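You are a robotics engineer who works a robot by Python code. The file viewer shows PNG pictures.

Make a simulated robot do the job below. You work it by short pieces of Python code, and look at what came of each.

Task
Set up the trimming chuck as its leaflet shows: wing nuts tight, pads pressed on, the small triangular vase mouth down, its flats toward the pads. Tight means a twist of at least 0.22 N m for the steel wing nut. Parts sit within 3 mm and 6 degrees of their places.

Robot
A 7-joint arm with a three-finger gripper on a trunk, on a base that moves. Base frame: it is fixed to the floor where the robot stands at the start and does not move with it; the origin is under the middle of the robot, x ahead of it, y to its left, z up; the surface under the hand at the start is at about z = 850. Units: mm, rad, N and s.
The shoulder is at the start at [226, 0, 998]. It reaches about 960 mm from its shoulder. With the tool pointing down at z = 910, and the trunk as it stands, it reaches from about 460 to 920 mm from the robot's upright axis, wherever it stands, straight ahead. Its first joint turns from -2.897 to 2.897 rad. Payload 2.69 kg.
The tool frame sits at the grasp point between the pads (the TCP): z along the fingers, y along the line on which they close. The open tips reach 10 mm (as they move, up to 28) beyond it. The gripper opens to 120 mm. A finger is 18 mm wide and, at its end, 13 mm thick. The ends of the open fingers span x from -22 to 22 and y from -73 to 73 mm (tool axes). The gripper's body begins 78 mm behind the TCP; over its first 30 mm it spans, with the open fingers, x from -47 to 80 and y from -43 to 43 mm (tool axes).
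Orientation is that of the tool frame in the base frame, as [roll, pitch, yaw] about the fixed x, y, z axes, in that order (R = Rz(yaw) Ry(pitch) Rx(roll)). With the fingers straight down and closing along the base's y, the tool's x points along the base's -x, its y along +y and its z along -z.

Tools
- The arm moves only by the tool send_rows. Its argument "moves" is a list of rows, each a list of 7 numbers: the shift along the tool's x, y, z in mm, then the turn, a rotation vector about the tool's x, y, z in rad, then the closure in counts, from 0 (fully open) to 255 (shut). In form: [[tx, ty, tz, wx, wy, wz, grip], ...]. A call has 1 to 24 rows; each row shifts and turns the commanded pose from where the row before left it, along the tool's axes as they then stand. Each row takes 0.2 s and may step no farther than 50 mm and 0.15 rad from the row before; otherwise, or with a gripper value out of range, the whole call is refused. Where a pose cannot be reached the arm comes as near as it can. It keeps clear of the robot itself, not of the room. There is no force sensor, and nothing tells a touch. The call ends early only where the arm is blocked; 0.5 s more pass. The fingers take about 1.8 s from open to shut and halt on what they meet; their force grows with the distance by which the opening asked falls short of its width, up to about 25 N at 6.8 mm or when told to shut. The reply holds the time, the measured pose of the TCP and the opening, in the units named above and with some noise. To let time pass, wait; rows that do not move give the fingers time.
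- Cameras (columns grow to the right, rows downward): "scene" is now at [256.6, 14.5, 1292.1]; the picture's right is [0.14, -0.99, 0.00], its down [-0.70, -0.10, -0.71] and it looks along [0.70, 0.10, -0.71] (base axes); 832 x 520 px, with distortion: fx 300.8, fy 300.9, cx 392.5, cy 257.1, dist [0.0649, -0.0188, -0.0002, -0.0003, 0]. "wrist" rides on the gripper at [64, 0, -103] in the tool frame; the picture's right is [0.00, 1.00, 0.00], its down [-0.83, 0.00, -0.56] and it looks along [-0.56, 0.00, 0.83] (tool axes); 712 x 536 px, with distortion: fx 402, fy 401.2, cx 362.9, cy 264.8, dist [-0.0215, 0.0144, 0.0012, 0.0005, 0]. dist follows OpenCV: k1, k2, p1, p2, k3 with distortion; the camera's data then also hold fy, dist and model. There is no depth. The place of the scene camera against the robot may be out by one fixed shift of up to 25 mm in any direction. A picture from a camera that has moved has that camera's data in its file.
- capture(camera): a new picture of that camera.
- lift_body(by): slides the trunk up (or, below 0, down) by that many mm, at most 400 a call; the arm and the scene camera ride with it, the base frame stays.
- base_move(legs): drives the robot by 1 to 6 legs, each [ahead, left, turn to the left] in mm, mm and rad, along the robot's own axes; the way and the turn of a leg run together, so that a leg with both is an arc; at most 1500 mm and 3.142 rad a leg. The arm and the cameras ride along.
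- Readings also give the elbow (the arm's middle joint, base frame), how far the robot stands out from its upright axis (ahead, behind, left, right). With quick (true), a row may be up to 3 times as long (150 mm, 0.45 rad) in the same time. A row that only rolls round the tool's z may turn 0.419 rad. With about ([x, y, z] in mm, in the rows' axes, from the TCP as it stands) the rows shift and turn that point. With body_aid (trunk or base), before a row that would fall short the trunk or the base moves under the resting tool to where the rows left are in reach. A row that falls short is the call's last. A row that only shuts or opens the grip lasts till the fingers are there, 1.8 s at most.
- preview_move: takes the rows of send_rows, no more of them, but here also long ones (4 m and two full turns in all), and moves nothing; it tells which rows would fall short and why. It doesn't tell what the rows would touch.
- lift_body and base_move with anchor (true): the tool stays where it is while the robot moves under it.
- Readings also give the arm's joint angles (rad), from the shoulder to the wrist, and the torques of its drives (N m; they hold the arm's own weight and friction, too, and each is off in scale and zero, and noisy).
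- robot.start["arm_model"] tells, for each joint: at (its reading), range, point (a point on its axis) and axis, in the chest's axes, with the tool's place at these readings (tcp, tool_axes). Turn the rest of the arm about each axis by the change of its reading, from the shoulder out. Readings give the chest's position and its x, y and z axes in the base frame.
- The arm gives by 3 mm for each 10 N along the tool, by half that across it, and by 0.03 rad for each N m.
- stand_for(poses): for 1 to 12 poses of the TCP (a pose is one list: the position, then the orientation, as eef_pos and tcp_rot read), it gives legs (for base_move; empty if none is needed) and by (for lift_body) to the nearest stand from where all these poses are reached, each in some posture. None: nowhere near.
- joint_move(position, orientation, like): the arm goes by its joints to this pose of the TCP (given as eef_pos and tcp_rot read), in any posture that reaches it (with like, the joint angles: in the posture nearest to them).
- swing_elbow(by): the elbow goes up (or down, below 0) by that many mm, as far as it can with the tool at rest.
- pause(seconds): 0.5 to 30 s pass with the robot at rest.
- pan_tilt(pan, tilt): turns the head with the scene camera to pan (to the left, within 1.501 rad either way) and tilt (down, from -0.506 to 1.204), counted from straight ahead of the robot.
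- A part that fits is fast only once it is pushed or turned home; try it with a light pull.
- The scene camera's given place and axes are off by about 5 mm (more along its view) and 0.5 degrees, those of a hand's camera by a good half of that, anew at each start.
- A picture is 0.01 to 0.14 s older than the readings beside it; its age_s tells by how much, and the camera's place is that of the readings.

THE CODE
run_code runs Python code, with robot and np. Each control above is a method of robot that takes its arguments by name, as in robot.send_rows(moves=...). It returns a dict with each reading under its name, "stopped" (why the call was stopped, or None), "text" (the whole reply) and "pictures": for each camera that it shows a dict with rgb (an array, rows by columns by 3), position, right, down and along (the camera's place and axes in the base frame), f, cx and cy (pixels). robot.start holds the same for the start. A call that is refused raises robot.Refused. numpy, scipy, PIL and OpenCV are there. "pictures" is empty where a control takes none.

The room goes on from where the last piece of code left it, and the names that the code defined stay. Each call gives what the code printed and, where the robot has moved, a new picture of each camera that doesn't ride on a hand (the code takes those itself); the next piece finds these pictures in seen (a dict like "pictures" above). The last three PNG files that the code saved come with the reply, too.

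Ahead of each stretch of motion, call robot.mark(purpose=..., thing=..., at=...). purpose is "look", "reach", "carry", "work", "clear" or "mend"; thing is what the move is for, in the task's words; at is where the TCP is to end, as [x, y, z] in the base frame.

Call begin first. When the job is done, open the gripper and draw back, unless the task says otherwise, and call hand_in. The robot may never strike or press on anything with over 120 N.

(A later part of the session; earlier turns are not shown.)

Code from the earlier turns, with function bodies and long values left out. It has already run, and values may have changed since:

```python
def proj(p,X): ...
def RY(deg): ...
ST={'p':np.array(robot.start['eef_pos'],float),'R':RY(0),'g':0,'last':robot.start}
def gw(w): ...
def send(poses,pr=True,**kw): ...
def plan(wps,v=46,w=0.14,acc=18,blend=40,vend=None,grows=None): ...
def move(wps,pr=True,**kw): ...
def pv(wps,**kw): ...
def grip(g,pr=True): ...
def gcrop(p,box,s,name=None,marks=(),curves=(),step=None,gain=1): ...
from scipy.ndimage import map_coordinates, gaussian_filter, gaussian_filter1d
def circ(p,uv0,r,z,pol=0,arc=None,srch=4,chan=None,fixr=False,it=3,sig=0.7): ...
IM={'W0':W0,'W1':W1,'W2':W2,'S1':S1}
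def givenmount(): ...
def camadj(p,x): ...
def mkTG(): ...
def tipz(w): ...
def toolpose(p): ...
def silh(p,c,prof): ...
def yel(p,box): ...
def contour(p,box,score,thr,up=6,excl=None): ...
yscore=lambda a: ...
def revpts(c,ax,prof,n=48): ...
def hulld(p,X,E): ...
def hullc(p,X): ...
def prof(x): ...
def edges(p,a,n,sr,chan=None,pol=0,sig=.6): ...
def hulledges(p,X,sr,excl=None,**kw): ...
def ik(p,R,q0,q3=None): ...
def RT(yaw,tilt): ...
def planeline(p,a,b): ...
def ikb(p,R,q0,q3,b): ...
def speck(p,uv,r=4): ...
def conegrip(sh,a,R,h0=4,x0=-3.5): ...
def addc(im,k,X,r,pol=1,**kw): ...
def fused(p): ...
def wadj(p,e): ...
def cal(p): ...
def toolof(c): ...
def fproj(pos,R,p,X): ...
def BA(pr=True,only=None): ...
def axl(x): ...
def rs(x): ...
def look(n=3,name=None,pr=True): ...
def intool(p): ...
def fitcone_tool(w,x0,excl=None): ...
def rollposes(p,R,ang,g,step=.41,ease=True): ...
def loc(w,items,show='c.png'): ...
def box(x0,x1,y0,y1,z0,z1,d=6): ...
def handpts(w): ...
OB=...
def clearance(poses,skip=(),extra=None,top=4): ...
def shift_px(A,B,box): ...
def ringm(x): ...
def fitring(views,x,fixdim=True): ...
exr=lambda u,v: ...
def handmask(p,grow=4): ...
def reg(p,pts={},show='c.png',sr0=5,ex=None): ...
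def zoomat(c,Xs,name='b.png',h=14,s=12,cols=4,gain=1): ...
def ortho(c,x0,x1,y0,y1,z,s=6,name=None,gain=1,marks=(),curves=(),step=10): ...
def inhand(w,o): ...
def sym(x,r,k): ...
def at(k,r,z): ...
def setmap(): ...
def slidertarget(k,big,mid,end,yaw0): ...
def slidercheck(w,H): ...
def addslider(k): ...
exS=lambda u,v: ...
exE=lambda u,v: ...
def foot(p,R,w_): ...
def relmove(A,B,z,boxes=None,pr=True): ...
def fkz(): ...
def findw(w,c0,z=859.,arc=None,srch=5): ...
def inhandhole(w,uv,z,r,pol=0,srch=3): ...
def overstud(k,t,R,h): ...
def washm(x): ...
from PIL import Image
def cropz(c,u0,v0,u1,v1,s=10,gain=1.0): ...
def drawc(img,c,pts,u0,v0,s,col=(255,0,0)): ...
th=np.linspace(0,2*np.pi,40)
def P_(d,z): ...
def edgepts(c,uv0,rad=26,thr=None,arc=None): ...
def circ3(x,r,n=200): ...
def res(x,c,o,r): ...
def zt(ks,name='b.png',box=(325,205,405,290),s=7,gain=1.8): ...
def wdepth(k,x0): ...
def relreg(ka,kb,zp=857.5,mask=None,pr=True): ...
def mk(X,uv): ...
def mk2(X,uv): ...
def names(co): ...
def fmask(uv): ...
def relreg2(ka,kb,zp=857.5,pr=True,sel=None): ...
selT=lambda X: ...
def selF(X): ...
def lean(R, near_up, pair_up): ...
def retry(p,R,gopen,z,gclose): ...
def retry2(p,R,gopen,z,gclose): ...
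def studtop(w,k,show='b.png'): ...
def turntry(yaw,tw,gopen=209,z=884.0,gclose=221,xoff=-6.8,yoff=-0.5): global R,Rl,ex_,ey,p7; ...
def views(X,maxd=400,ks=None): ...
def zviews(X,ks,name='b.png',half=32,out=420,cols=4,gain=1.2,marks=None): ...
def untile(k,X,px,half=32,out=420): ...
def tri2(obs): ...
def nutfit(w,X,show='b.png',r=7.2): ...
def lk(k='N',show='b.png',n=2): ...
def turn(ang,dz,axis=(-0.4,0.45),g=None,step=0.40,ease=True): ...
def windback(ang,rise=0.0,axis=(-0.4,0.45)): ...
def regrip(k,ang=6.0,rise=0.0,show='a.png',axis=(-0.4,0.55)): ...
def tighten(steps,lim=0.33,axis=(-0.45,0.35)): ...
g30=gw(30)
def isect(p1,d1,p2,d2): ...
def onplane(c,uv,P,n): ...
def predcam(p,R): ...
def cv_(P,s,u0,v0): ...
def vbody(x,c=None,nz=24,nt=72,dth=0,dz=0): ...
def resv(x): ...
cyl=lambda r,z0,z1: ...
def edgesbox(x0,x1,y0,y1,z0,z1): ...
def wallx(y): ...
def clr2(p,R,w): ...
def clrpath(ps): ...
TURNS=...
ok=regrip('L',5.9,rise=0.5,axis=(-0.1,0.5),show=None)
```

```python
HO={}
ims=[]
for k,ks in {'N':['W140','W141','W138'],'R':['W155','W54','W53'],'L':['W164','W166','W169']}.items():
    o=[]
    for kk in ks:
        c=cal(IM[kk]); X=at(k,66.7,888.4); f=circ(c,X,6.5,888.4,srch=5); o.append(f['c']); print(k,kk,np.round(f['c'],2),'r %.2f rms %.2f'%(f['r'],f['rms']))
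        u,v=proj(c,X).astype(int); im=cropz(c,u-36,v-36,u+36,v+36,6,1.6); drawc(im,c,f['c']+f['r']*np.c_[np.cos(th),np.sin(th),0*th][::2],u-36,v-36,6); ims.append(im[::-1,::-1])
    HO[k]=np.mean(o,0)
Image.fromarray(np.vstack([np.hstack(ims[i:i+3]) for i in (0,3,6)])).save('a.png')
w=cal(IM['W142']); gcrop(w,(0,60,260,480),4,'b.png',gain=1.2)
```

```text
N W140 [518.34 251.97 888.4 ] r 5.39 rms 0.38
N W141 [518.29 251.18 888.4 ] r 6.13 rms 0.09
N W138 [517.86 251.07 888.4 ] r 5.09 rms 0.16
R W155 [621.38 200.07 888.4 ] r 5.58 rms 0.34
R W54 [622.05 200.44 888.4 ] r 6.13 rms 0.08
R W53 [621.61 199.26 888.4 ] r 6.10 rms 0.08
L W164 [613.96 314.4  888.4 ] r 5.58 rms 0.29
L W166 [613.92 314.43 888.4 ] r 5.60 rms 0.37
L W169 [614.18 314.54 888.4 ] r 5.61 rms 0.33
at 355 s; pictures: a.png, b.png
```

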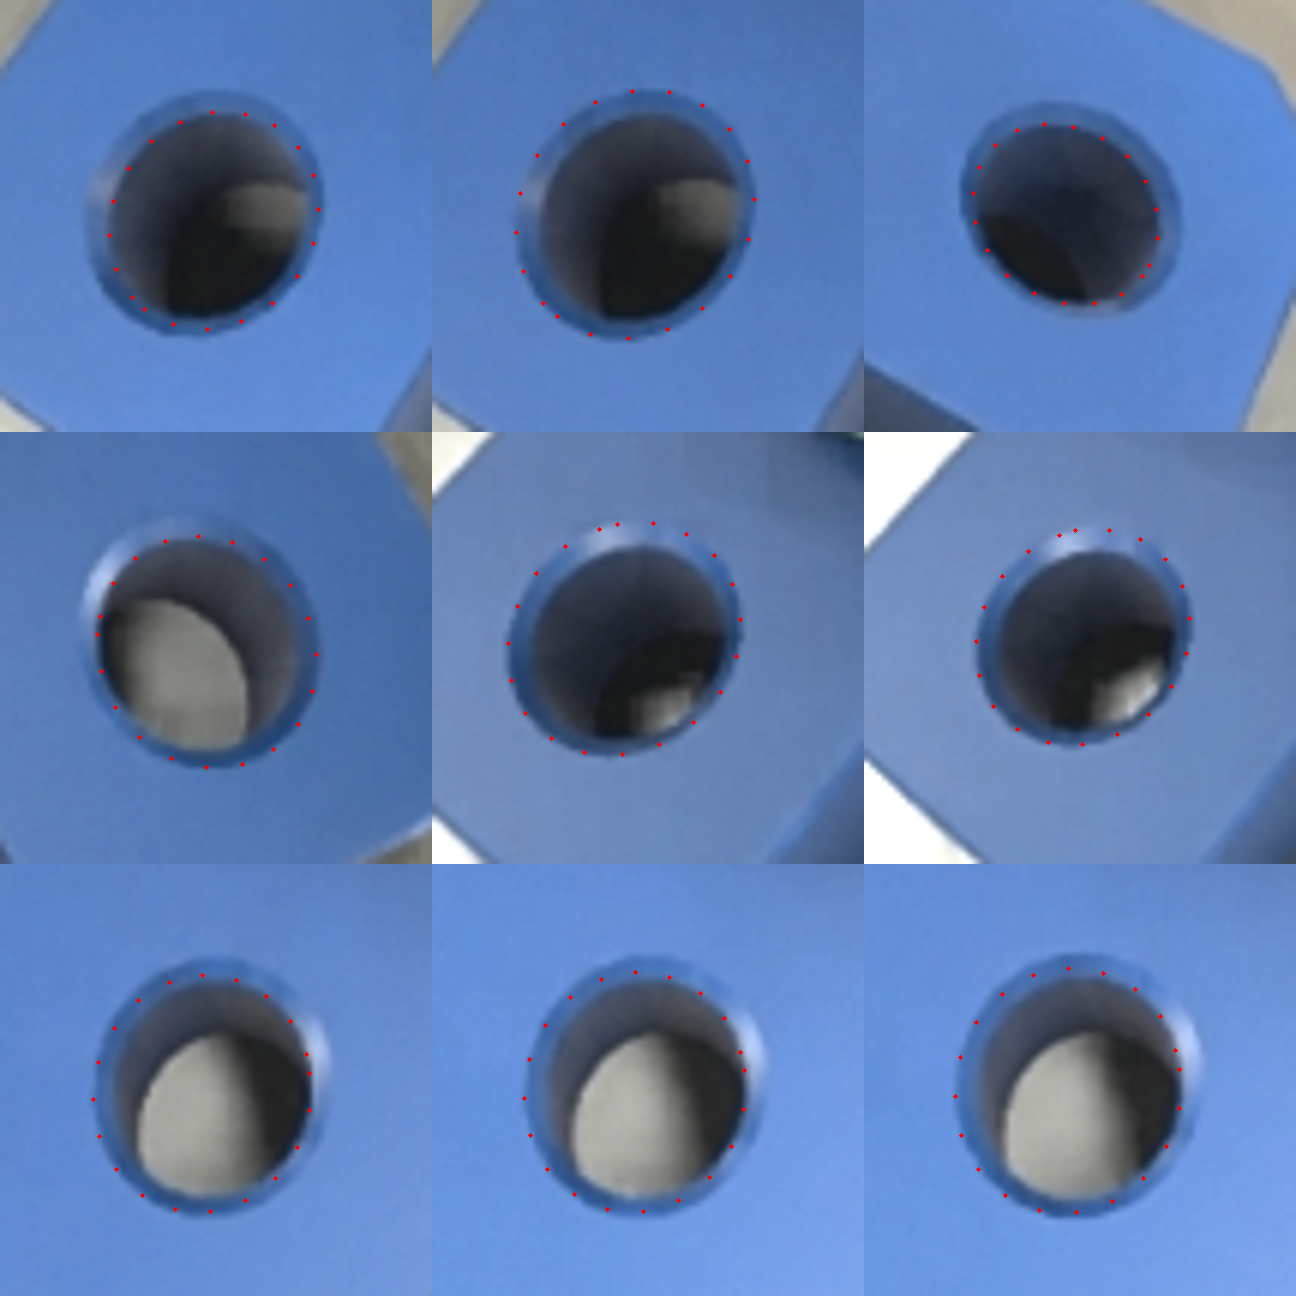

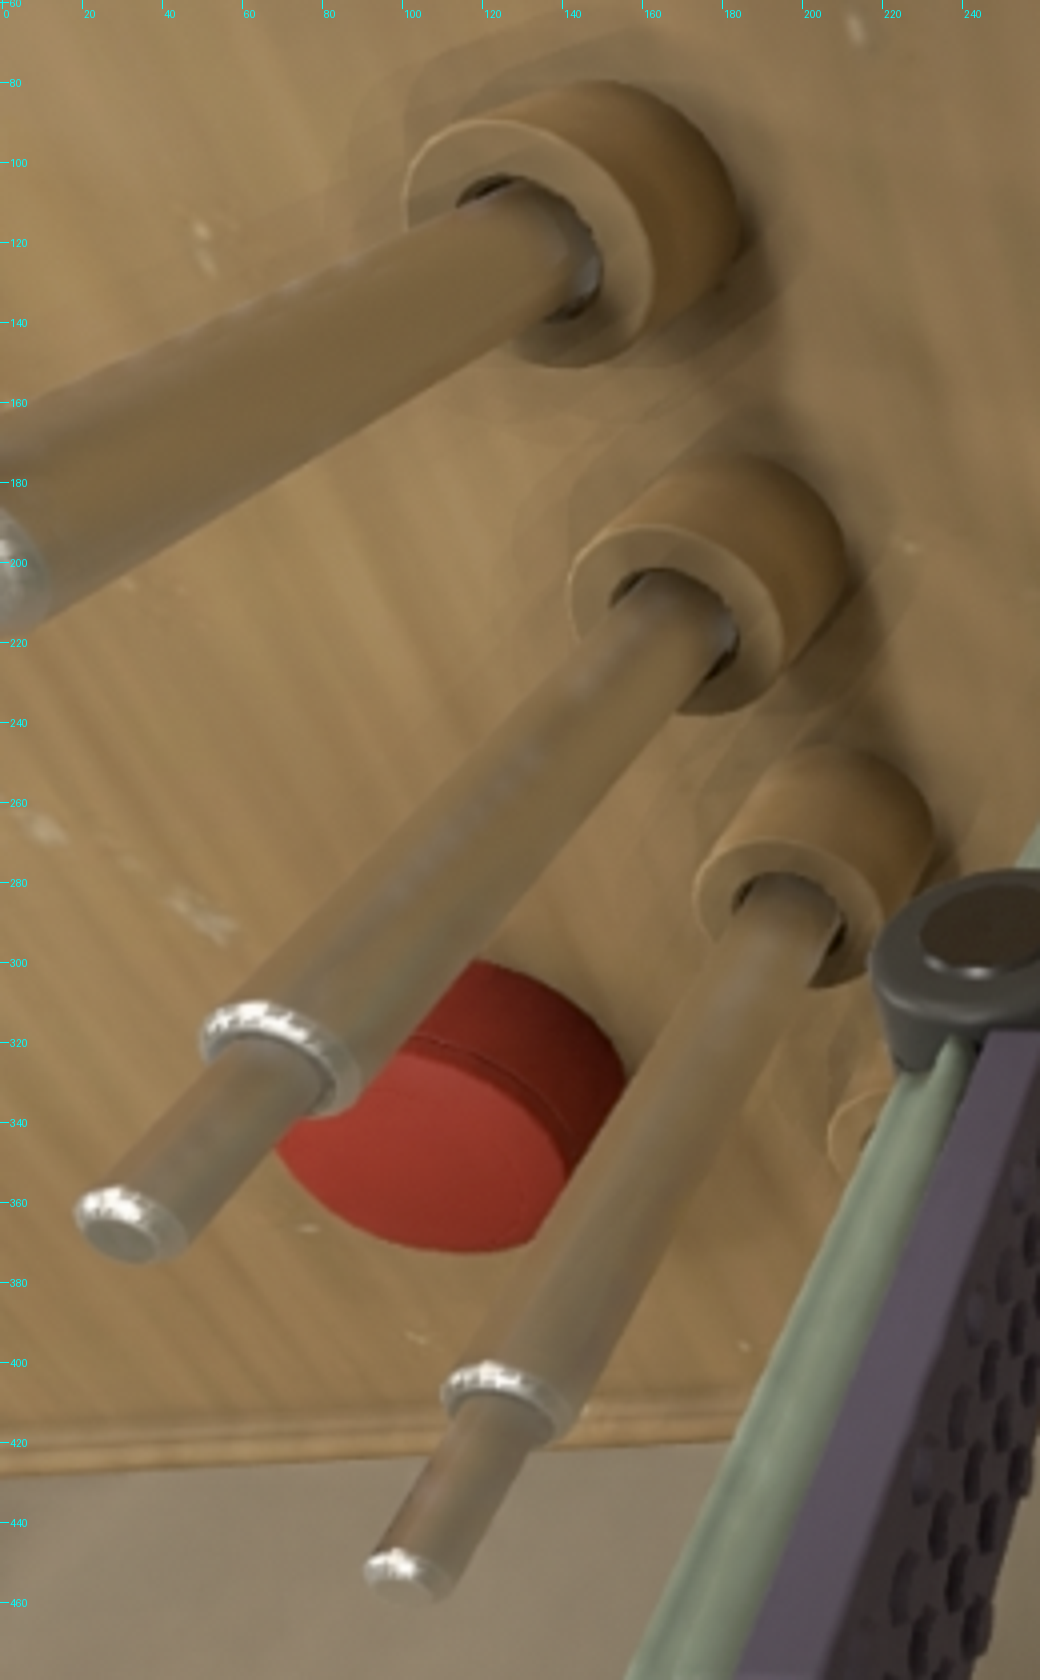

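```python
def holefit(c,X,mask=None):
    X=np.array(X,float); C=X[:2].copy(); D=np.c_[np.cos(th),np.sin(th),0*th]; img=gaussian_filter(c['rgb'].astype(float),(.6,.6,0))
    tt=np.radians(np.arange(0,360,5)); D=np.c_[np.cos(tt),np.sin(tt),0*tt]
    def G(C,r,z):
        a=proj(c,np.r_[C,z]+(r+.15)*D); b=proj(c,np.r_[C,z]+(r-.15)*D)
        f=lambda q:np.stack([map_coordinates(img[...,j],[q[:,1],q[:,0]],order=1) for j in range(3)],-1)
        g=np.sqrt(np.linalg.norm(f(a)-f(b),axis=1))
        if mask is not None: g=g*~mask[np.clip(a[:,1].astype(int),0,535),np.clip(a[:,0].astype(int),0,711)]
        return g.mean()
    best=max(((G(C+[dx,dy],6.1,X[2])+G(C+[dx,dy],5.15,X[2]-.95),dx,dy) for dx in np.arange(-2.1,2.2,.3) for dy in np.arange(-2.1,2.2,.3)))
    C=C+best[1:]
    best=max(((G(C+[dx,dy],6.1,X[2])+G(C+[dx,dy],5.15,X[2]-.95),dx,dy) for dx in np.arange(-.3,.31,.075) for dy in np.arange(-.3,.31,.075)))
    C=C+best[1:]; rs=np.arange(4.6,5.6,.05)
    return np.r_[C,X[2]],rs[np.argmax([G(C,r,X[2]-.95) for r in rs])]
for k,ks in {'N':['W140','W141','W138','W136','W133'],'R':['W155','W54','W53'],'L':['W164','W166','W169','W167']}.items():
    o=[]
    for kk in ks:
        C,r=holefit(cal(IM[kk]),at(k,66.7,888.4)); o.append(C); print(k,kk,np.round(C,2),round(r,2))
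    HO[k]=np.mean(o,0) if k!='R' else o[0]
print(HO)
# rod radius from W142/W144
for kk in ['W142','W144']:
    c=cal(IM[kk])
    for nm,X in [('rod1',(791.4,-119.6)),('rod2',(793.8,-156)),('rod3',(796.1,-191.7))]:
        o=[]
        for z in (895,910,925):
            P=np.r_[X,z]; d=P-c['position']; n=np.array([-d[1],d[0],0]); n/=np.linalg.norm(n); sv=np.arange(-8,8,.05)
            A=np.stack([proj(c,P+[0,0,dz]+sv[:,None]*n) for dz in np.arange(-5,5.1,1)])
            if A.min()<1: continue
            I=np.stack([map_coordinates(c['rgb'][...,j].astype(float),[A[...,1],A[...,0]],order=1).mean(0) for j in range(3)],-1)
            g=np.linalg.norm(gaussian_filter1d(I,5,axis=0,order=1),axis=1); m1=(sv<-3.5)&(sv>-6.5); m2=(sv>3.5)&(sv<6.5)
            a,b=sv[m1][g[m1].argmax()],sv[m2][g[m2].argmax()]; o.append((round(b-a,2),round((a+b)/2,2)))
        print(kk,nm,np.array(o).tolist())
```

```text
N W140 [518.34 251.33 888.4 ] 5.1
N W141 [518.27 251.25 888.4 ] 5.1
N W138 [517.97 251.55 888.4 ] 5.05
N W136 [518.19 251.55 888.4 ] 5.1
N W133 [518.12 251.55 888.4 ] 5.1
R W155 [621.76 199.62 888.4 ] 5.15
R W54 [621.99 200.45 888.4 ] 5.15
R W53 [621.54 199.25 888.4 ] 5.1
L W164 [614.52 314.57 888.4 ] 5.1
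L W166 [614.52 314.5  888.4 ] 5.1
L W169 [614.75 314.65 888.4 ] 5.15
L W167 [614.52 314.35 888.4 ] 5.15
{'N': array([518.18, 251.45, 888.4 ]), 'R': array([621.76, 199.62, 888.4 ]), 'L': array([614.58, 314.52, 888.4 ])}
W142 rod1 [[9.65, 0.82], [9.65, 0.82]]
W142 rod2 [[9.8, 0.25], [9.75, 0.27], [9.9, 0.3]]
W142 rod3 [[10.1, 0.1], [9.9, 0.1], [10.05, 0.12]]
W144 rod1 []
W144 rod2 [[9.8, -0.3], [9.95, -0.23]]
W144 rod3 [[10.05, -0.43], [9.95, -0.43], [9.85, -0.38]]
at 355 s; pictures: none, as the robot has not moved
```

```python
ROD={1:np.array([791.6,-119.9]),2:np.array([793.8,-156.0]),3:np.array([796.1,-191.7])}
Rrod=RY(-86.3); p0_=ST['p'].copy()
def rodpose(i,err=(1.2,-0.6,-1.5)): return np.r_[ROD[i],938]-Rrod@np.array([0,1.0,0])-err
gp=rodpose(1)
wps=[(p0_+[0,0,60],ST['R'],g30),((650,30,1020),RY(-105),g30),((725,-112,1020),RY(-90),g30),(gp+[0,0,68],Rrod,g30),(gp,Rrod,g30)]
ps=plan(wps,vend=10,blend=30); clearance(ps,skip=('studL','slL4','slL3','slL2','vase','vasetop'),top=6); clrpath(ps); pv(wps)
```

```text
clear: [('rod1', 7.7), ('rod2', 13.5), ('slL1', 25.4), ('slL0', 26.5), ('so1', 32.6), ('so2', 33.7)]
vase 24.2 wall 128.0
17 rows; every row is in reach
at 355 s; pictures: scene
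```

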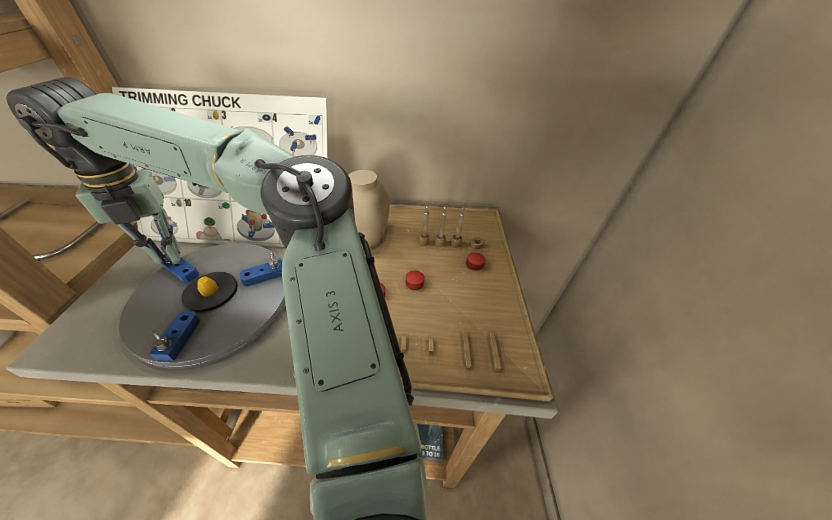

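```python
wps=[(p0_+[0,0,60],ST['R'],g30),((650,30,1025),RY(-105),g30),((725,-112,1030),RY(-90),g30),(gp+[0,0,82],Rrod,g30),(gp,Rrod,g30)]
robot.mark(purpose='clear',thing='wing nut 3',at=list(np.round(p0_+[0,0,60],1)))
grip(g30); print('tq after opening',ST['last']['joint torques'])
OB['studL']=(636.7,359.1,20,910)
robot.mark(purpose='reach',thing='rod 1',at=list(np.round(gp,1)))
move(wps,vend=9,blend=30); w=look(3,'a.png')
def rodtop(w,X,show='b.png',r=2.9):
    X=np.array(X,float); f=circ(w,X,r,X[2],srch=5); tp,tR=toolof(w); t=(f['c']-tp)@tR
    print('top',np.round(f['c'],2),'r %.2f rms %.2f'%(f['r'],f['rms']),'in tool',np.round(t,2))
    u,v=proj(w,X).astype(int); v0=max(0,v-170); im=cropz(w,u-50,v0,u+50,v+30,5,1.3); drawc(im,w,f['c']+f['r']*np.c_[np.cos(th),np.sin(th),0*th],u-50,v0,5)
    drawc(im,w,np.r_[f['c'][:2],X[2]-13]+5*np.c_[np.cos(th),np.sin(th),0*th],u-50,v0,5,(0,255,0)); drawc(im,w,np.r_[f['c'][:2],879]+6*np.c_[np.cos(th),np.sin(th),0*th],u-50,v0,5,(0,255,0))
    Image.fromarray(im[::-1,::-1]).save(show); return t,f
t,f=rodtop(w,np.r_[ROD[1],954.0])
```

```text
t 356.6 p [638.4 361.8 920.3] err [ 2.8   1.18 -3.25] rot err deg [ 0.34 -0.05 -0.08] w 30.0 g 191 
   q [-0.302, 1.857, -1.566, 1.115, -1.314, 1.695, 0.871] tq [0.04, 20.17, 8.63, -2.63, -0.13, -0.16, 0.04] stop None
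tq after opening [0.04, 20.17, 8.63, -2.63, -0.13, -0.16, 0.04]
t 360.9 p [ 791.3 -119.2  935.7] err [ 1.9   0.16 -3.8 ] rot err deg [-0.06  0.09  0.04] w 30.0 g 191 
   q [0.756, 1.822, -1.4, 1.475, -1.332, 1.761, -0.873] tq [0.3, 17.37, 9.94, -2.62, -0.1, -0.07, 0.01] stop None
W171 tool [ 789.89 -118.91  934.98] err [ 0.48  0.45 -4.52] rot [-0.04  0.12  0.01]
top [ 791.8  -119.59  954.  ] r 2.99 rms 0.15 in tool [ -0.81   1.83 -19.02]
at 361 s; pictures: scene, a.png, b.png
```

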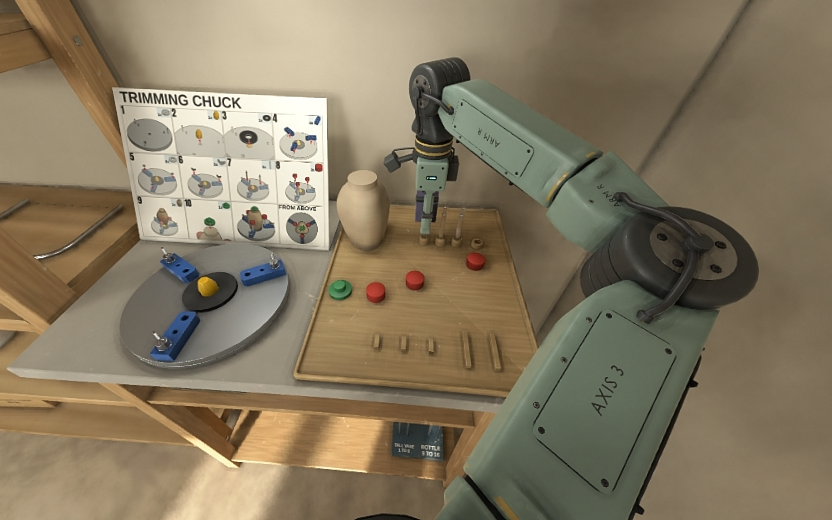

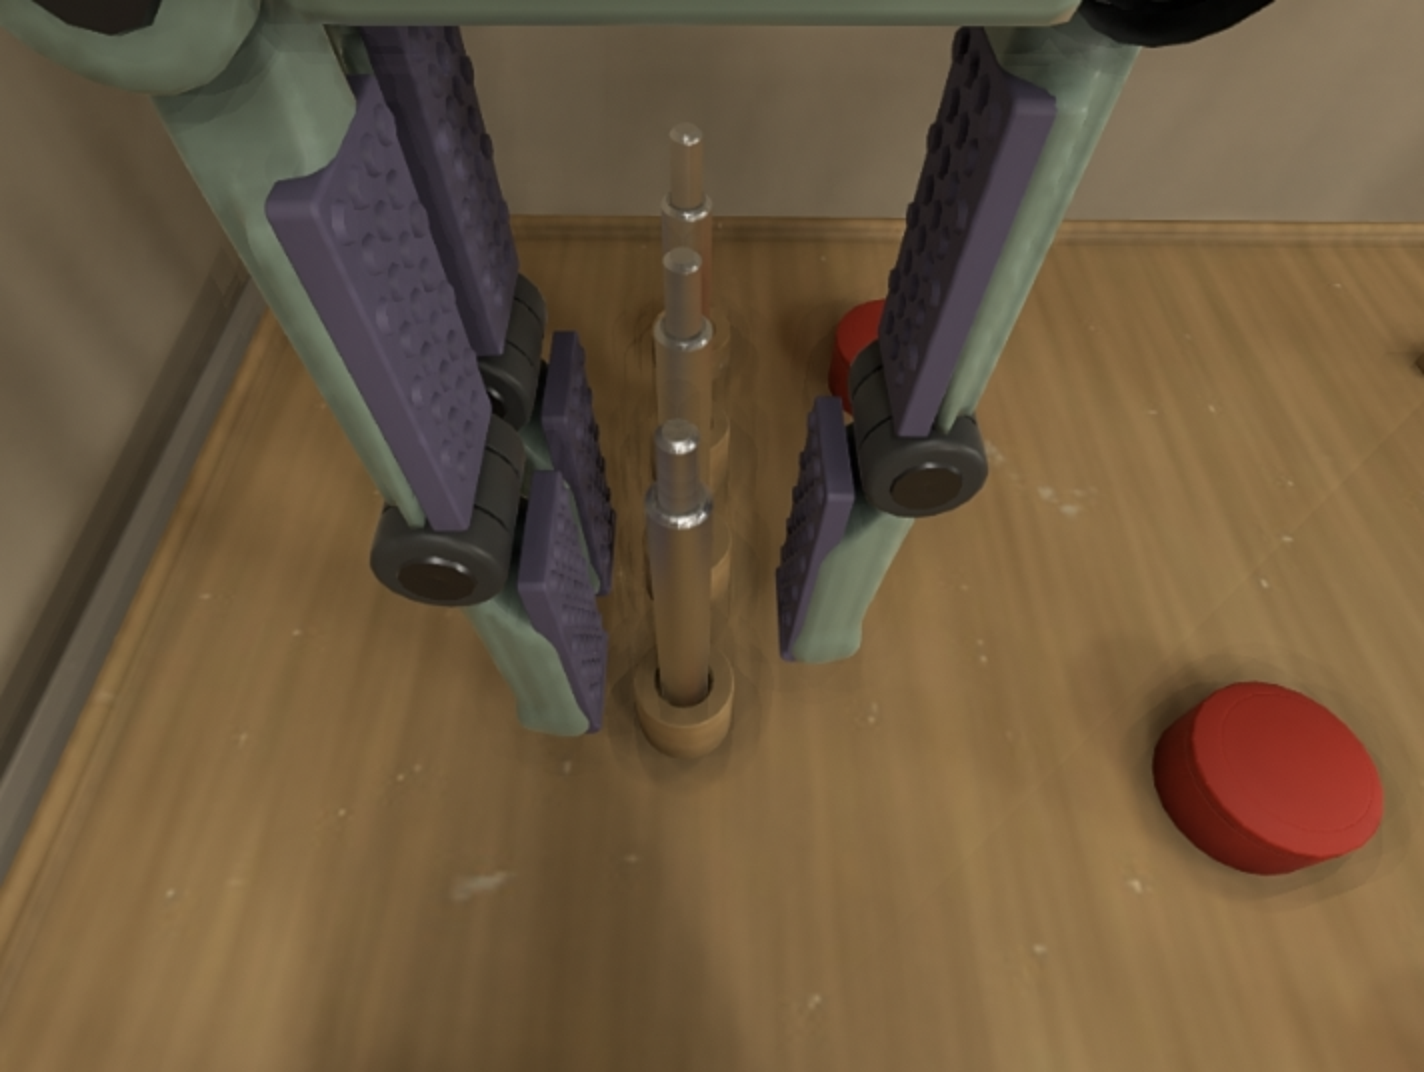

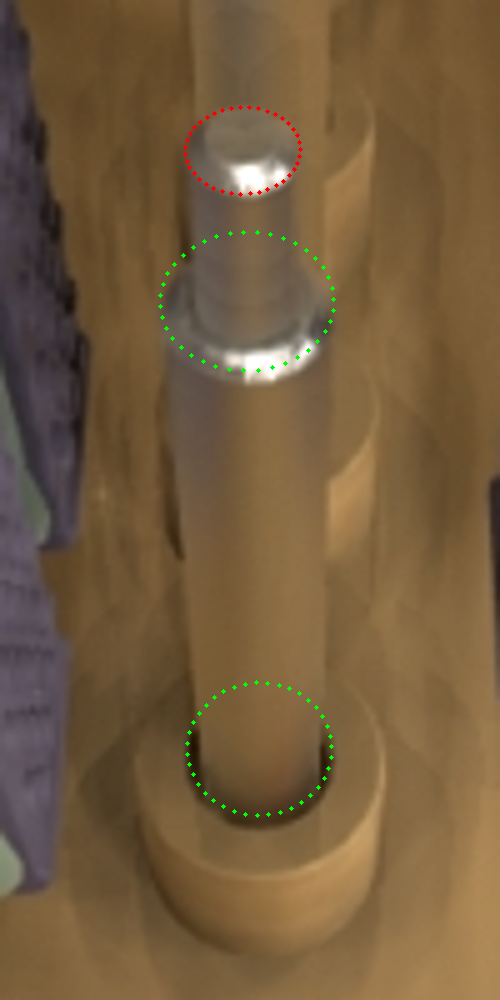

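```python
p=ST['p']+ST['R']@np.array([0,0.7,0])
send([(p,ST['R'],gw(20)),(p,ST['R'],255)])
w=look(3,None)
def rodview(w,name='b.png',gain=1.5): 
    Image.fromarray(cropz(w,300,110,430,360,5,gain)[::-1,::-1]).save(name)
rodview(w)
```

```text
t 362.0 p [ 792.  -120.7  935. ] err [ 1.9  -1.38 -4.5 ] rot err deg [-0.06  0.09  0.04] w 7.0 g 255 
   q [0.754, 1.82, -1.401, 1.47, -1.333, 1.763, -0.876] tq [-0.17, 17.83, 9.92, -2.56, -0.01, -0.1, 0.05] stop None
W172 tool [ 791.24 -120.5   934.36] err [ 1.14 -1.18 -5.14] rot [-0.06  0.08  0.05]
at 362 s; pictures: scene, b.png
```

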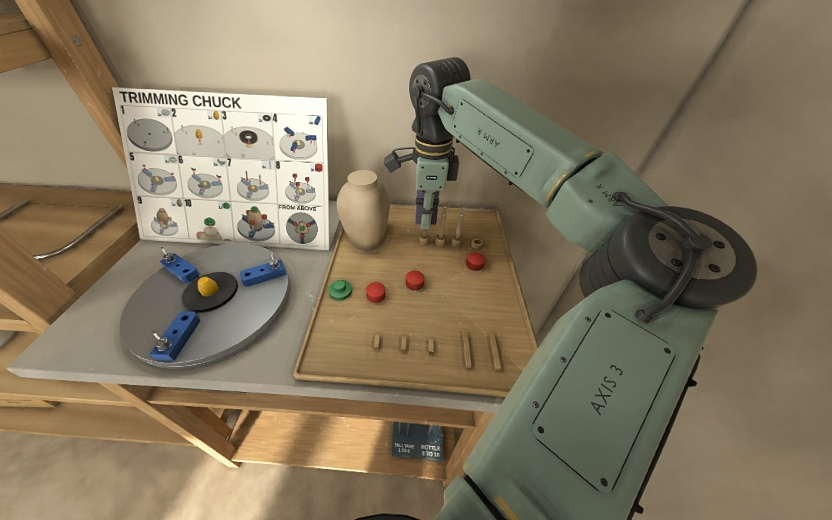

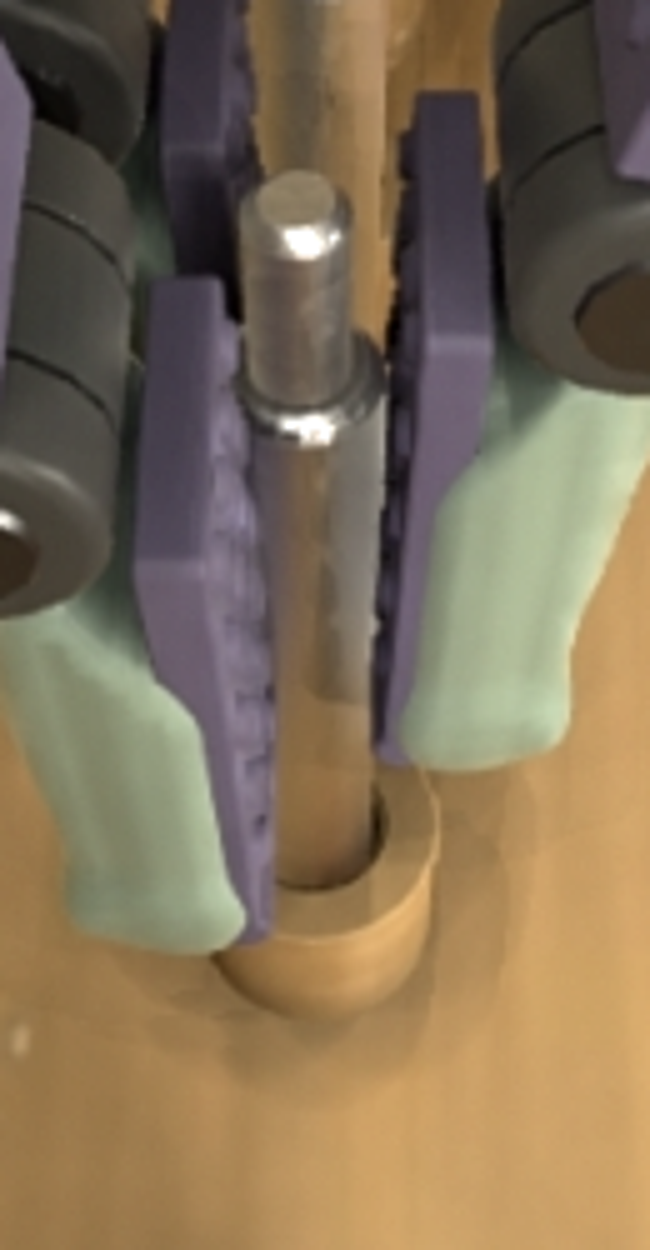

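```python
del OB['rod1']
p0_=ST['p'].copy(); e0=np.array([1.2,-0.9,-4.0])
hv=HO['L']+[0,0,12]-Rrod@np.array([0,1.0,76.9])-e0
rodpts=cyl(5,-20,78)
wps=[(p0_+[0,0,75],Rrod,255),((700,-70,1030),Rrod,255),((625,120,1035),Rrod,255),(hv+[0,0,50],Rrod,255),(hv,Rrod,255)]
ps=plan(wps,acc=12,vend=10,blend=35); clearance(ps,skip=('vase','vasetop','so1','tray'),extra=rodpts,top=6); clrpath(ps)
print(np.round([p for p,_,_ in ps[:5]],1))
robot.mark(purpose='carry',thing='rod 1',at=[614.6,314.5,947.5])
send(ps); w=look(3,'a.png'); w=reg(w,show=None); rodview(w)
```

```text
clear: [('rod2', 9.4), ('slL0', 16.8), ('slL1', 16.8), ('slL2', 17.9), ('so2', 20.9), ('slL3', 24.7)]
vase 35.3 wall 127.3
[[ 790.1 -119.3  951.4]
 [ 790.1 -119.3  975.3]
 [ 783.9 -115.9 1005.1]
 [ 753.3  -99.2 1020.8]
 [ 714.9  -76.2 1027.3]]
t 365.8 p [613.7 315.6 977.8] err [ 1.32  0.25 -3.5 ] rot err deg [-0.07  0.14  0.04] w 7.0 g 255 
   q [-0.169, 1.991, -1.536, 1.285, -1.171, 1.719, -0.145] tq [0.19, 18.28, 9.37, -3.62, -0.05, -0.14, 0.08] stop None
W173 tool [614.04 315.02 977.88] err [ 1.66 -0.33 -3.42] rot [-0.08  0.1   0.04]
reg W173 adj [-0.97  0.63 -0.47] [ 0.01  0.06 -0.01] n 129 med px 0.22 pts [] 
  tool [613.07 315.65 977.41] err [ 0.69  0.3  -3.89] [-0.07  0.16  0.02]
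at 366 s; pictures: scene, a.png, b.png
```

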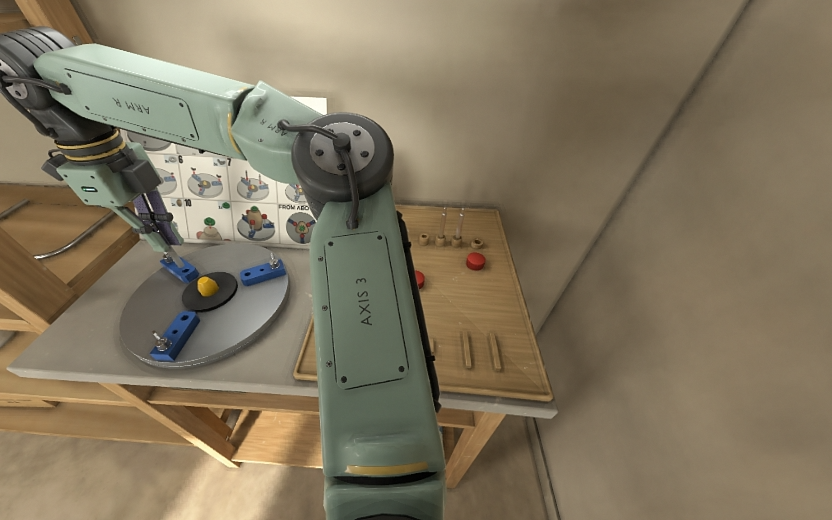

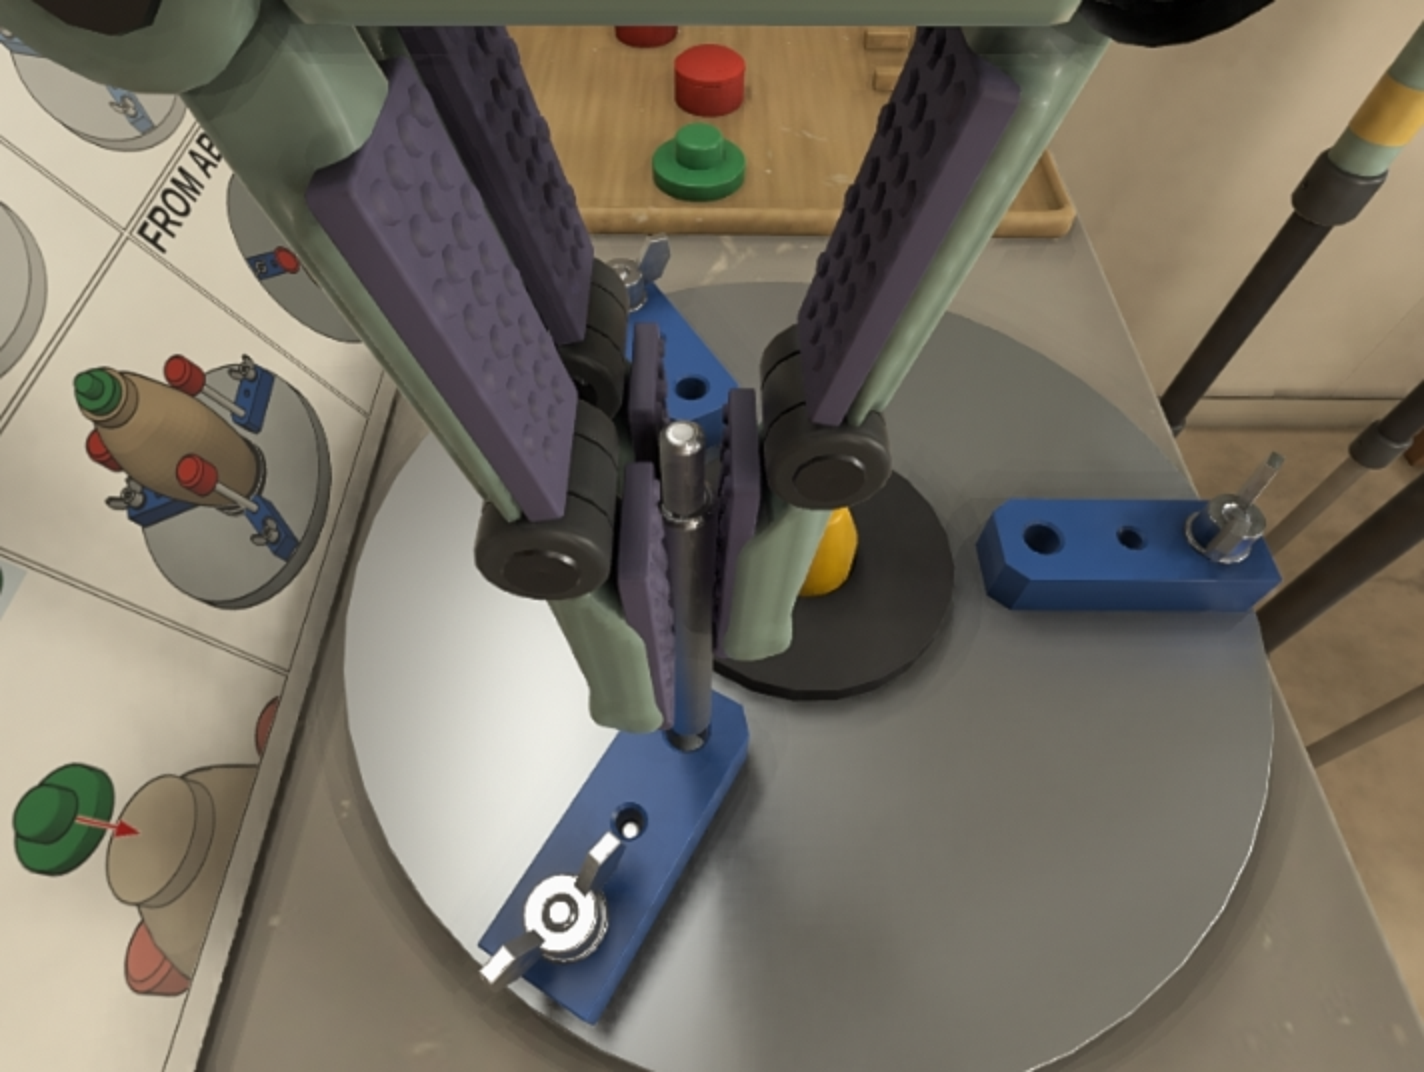

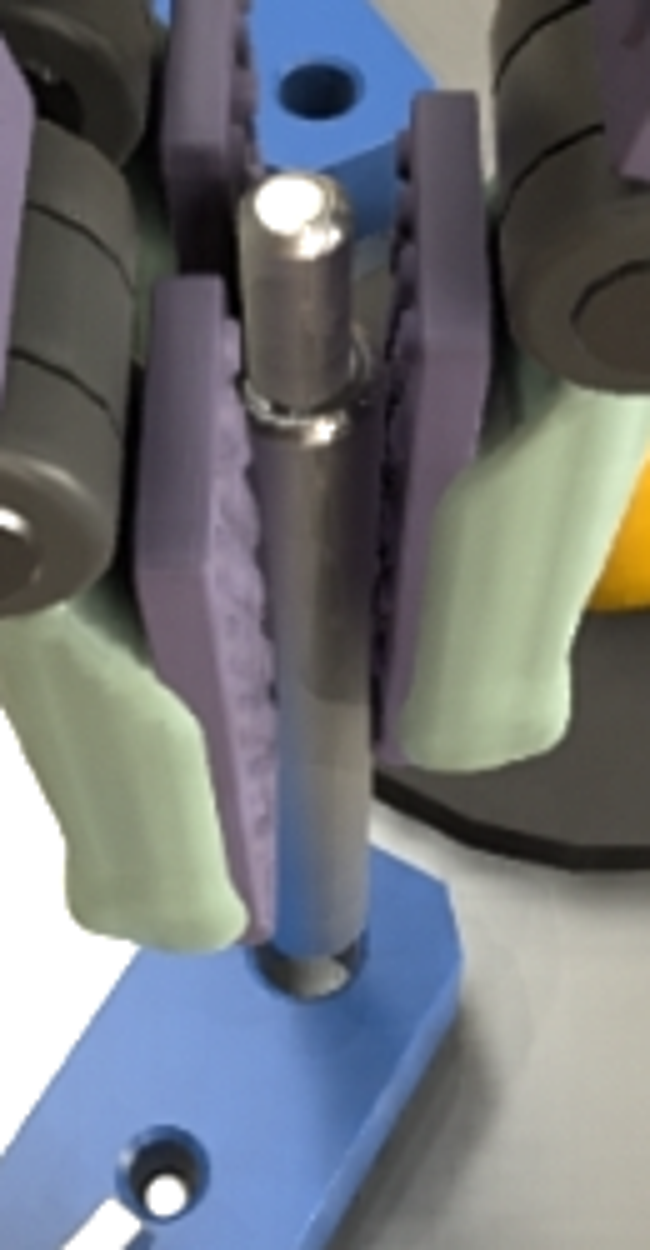

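```python
def rodline(w,ztop=-20.0,L=96.9,show='b.png',HX=None,pr=True):
    T=intool(w); img=gaussian_filter(w['rgb'].astype(float),(.5,.5,0))
    samp=lambda A:np.stack([map_coordinates(img[...,j],[A[...,1],A[...,0]],order=1) for j in range(3)],-1)
    # thumb-side silhouette below the pads
    o=[]
    for z in np.arange(48,ztop+L-3,4.):
        P=np.array([0,0.5,z]); d=P-T['position']; n=np.array([-d[1],d[0],0]); n/=np.linalg.norm(n); n*=-np.sign(n[1]); sv=np.arange(2,8,.04)
        A=np.stack([proj(T,P+[0,0,dz]+sv[:,None]*n) for dz in np.arange(-2,2.1,1)]); I=samp(A).mean(0)
        g=np.linalg.norm(gaussian_filter1d(I,5,axis=0,order=1),axis=1); m=(sv>3.2)&(sv<7); o.append((z,0.5-(sv[m][g[m].argmax()]-5),g[m].max()))
    o=np.array(o)
    ft=inhandhole(w,proj(T,np.array([0,1.0,ztop])),ztop,2.2,srch=3)
    if pr: print('axis y by z',np.round(o[:,:2],2).tolist()); print('top',np.round(ft['t'],2),round(ft['r'],2),round(ft['rms'],2))
    return o,ft
o,ft=rodline(w)
T=intool(w); tp,tR=toolof(w); print('hole in tool',(HO['L']-tp)@tR, holefit(w,HO['L'],handmask(IM[w['id']]))[0])
im=cropz(w,340,145,392,200,16,1.3); cir=np.c_[np.cos(th),np.sin(th),0*th]
drawc(im,T,np.array([0,0.3,75.9])+5*cir,340,145,16); drawc(im,w,HO['L']+6.1*cir,340,145,16,(0,255,0))
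im2=cropz(w,345,265,397,335,16,1.3); drawc(im2,T,ft['t']+ft['r']*cir,345,265,16); drawc(im2,T,ft['t']+[0,0,14.5]+5*cir,345,265,16,(0,255,0))
Image.fromarray(im[::-1,::-1]).save('a.png'); Image.fromarray(im2[::-1,::-1]).save('b.png')
```

```text
axis y by z [[48.0, 1.14], [52.0, 0.9], [56.0, -0.58], [60.0, 1.14], [64.0, 0.34], [68.0, 0.98], [72.0, 0.94]]
top [ -0.39   1.46 -20.  ] 1.75 0.2
hole in tool [-1.14  1.69 89.01] [614.65 314.22 888.4 ]
at 366 s; pictures: a.png, b.png
```

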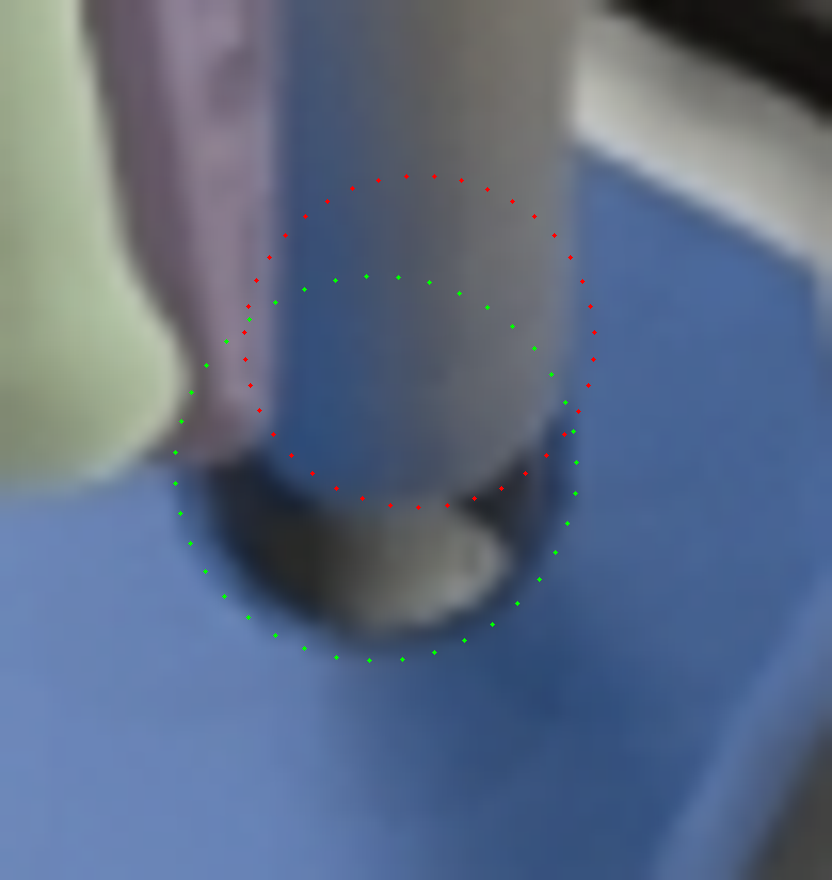

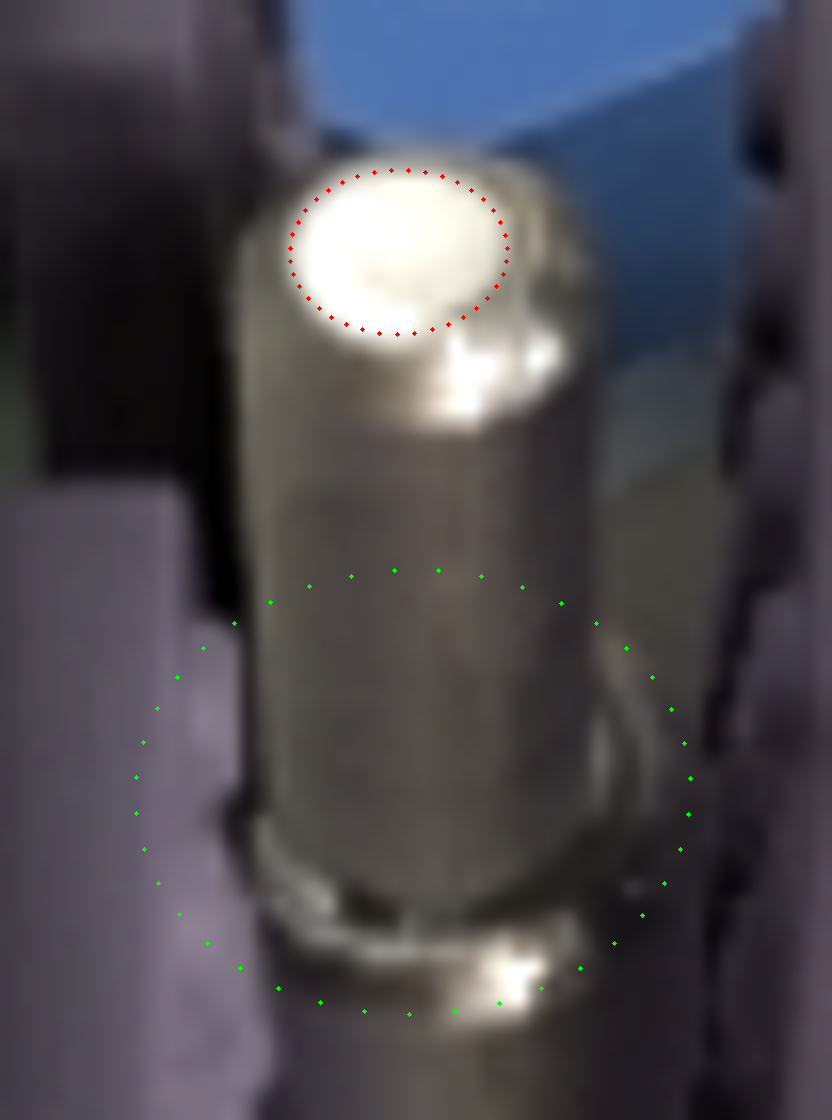

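```python
p=ST['p']+ST['R']@np.array([-0.9,0.75,0]); 
move([(p-[0,0,6],ST['R'],255),(p-[0,0,16.3],ST['R'],255)],v=6,acc=5,vend=3,blend=2)
w=look(2,None); w=reg(w,show=None); rodview(w); tp,tR=toolof(w); print('hole in tool',(HO['L']-tp)@tR)
```

```text
t 366.8 p [615.5 314.3 961.4] err [ 2.31 -0.2  -3.6 ] rot err deg [-0.07  0.14  0.04] w 7.0 g 255 
   q [-0.159, 1.972, -1.546, 1.312, -1.183, 1.693, -0.136] tq [0.38, 18.29, 9.09, -4.81, -0.08, -0.04, 0.0] stop None
W174 tool [615.5  313.93 961.67] err [ 2.31 -0.58 -3.33] rot [-0.08  0.14  0.02]
reg W174 adj [-1.19  0.54 -0.3 ] [-0.    0.11 -0.01] n 128 med px 0.22 pts [] 
  tool [614.31 314.46 961.37] err [ 1.12 -0.04 -3.63] [-0.08  0.26  0.01]
hole in tool [ 0.11  0.6  72.97]
at 367 s; pictures: scene, b.png
```

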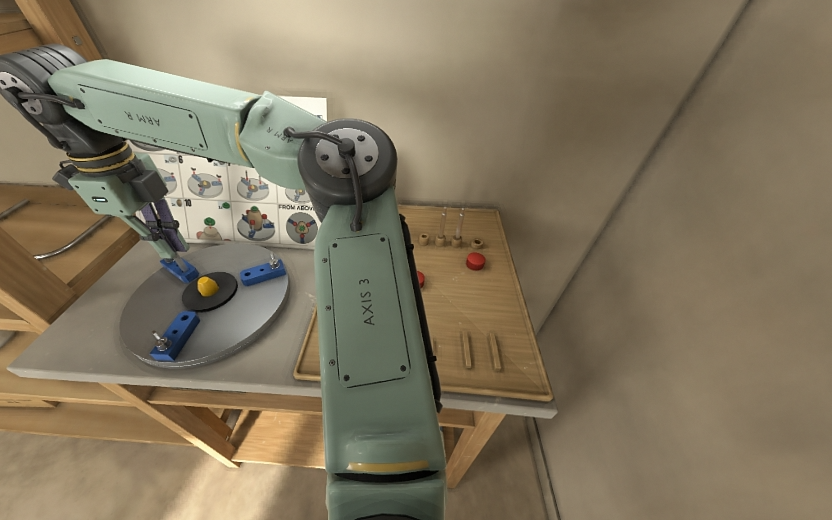

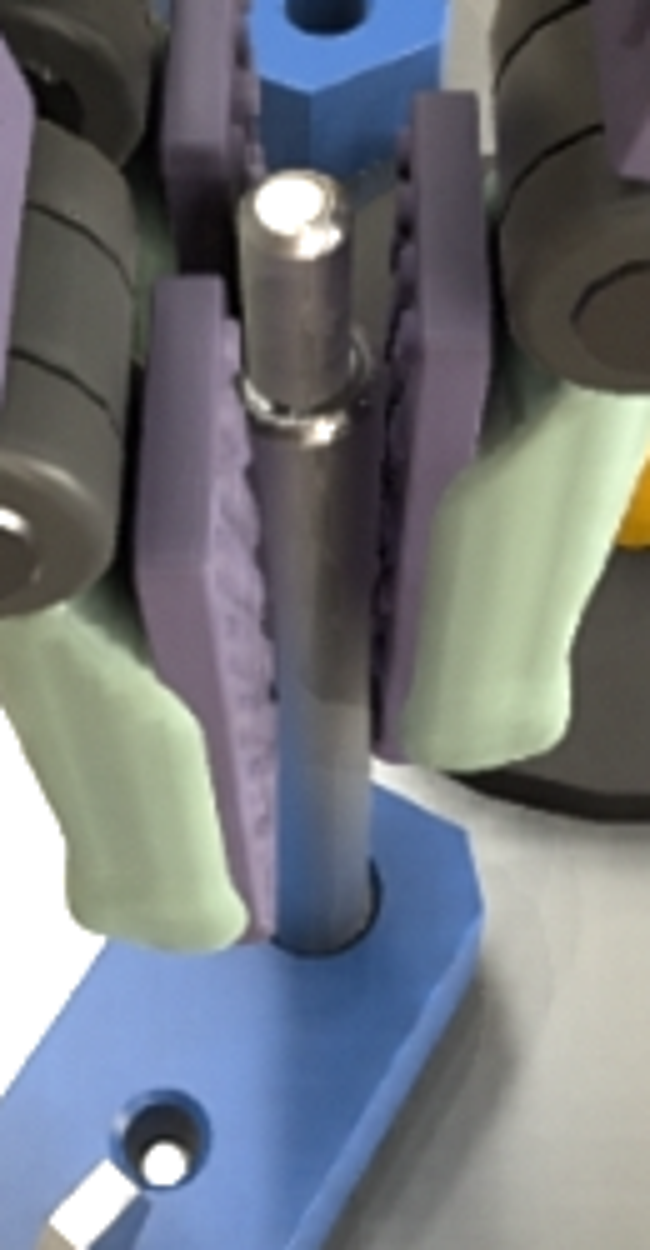

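```python
p=ST['p']+ST['R']@np.array([0.05,-0.2,0])-[0,0,16.0]
move([(p,ST['R'],255)],v=6,acc=5,vend=2.5)
w=look(2,None); w=reg(w,show=None); rodview(w); tp,tR=toolof(w); print('hole in tool',(HO['L']-tp)@tR); o,ft=rodline(w,pr=False); print(ft['t'])
```

```text
t 367.9 p [614.5 314.7 947.4] err [ 1.52  0.16 -1.6 ] rot err deg [0.05 0.09 0.04] w 7.0 g 255 
   q [-0.15, 1.957, -1.557, 1.337, -1.196, 1.67, -0.126] tq [0.47, 16.01, 7.63, -2.94, -0.12, -0.24, 0.04] stop None
W175 tool [614.23 314.66 948.38] err [ 1.24  0.11 -0.62] rot [0.03 0.07 0.06]
reg W175 adj [-0.25 -0.31 -0.58] [-0.03  0.05 -0.  ] n 128 med px 0.21 pts [] 
  tool [613.98 314.34 947.79] err [ 0.99 -0.2  -1.21] [-0.01  0.13  0.06]
hole in tool [ 0.13  0.74 59.39]
[ -0.33   1.44 -20.  ]
at 368 s; pictures: scene, b.png
```

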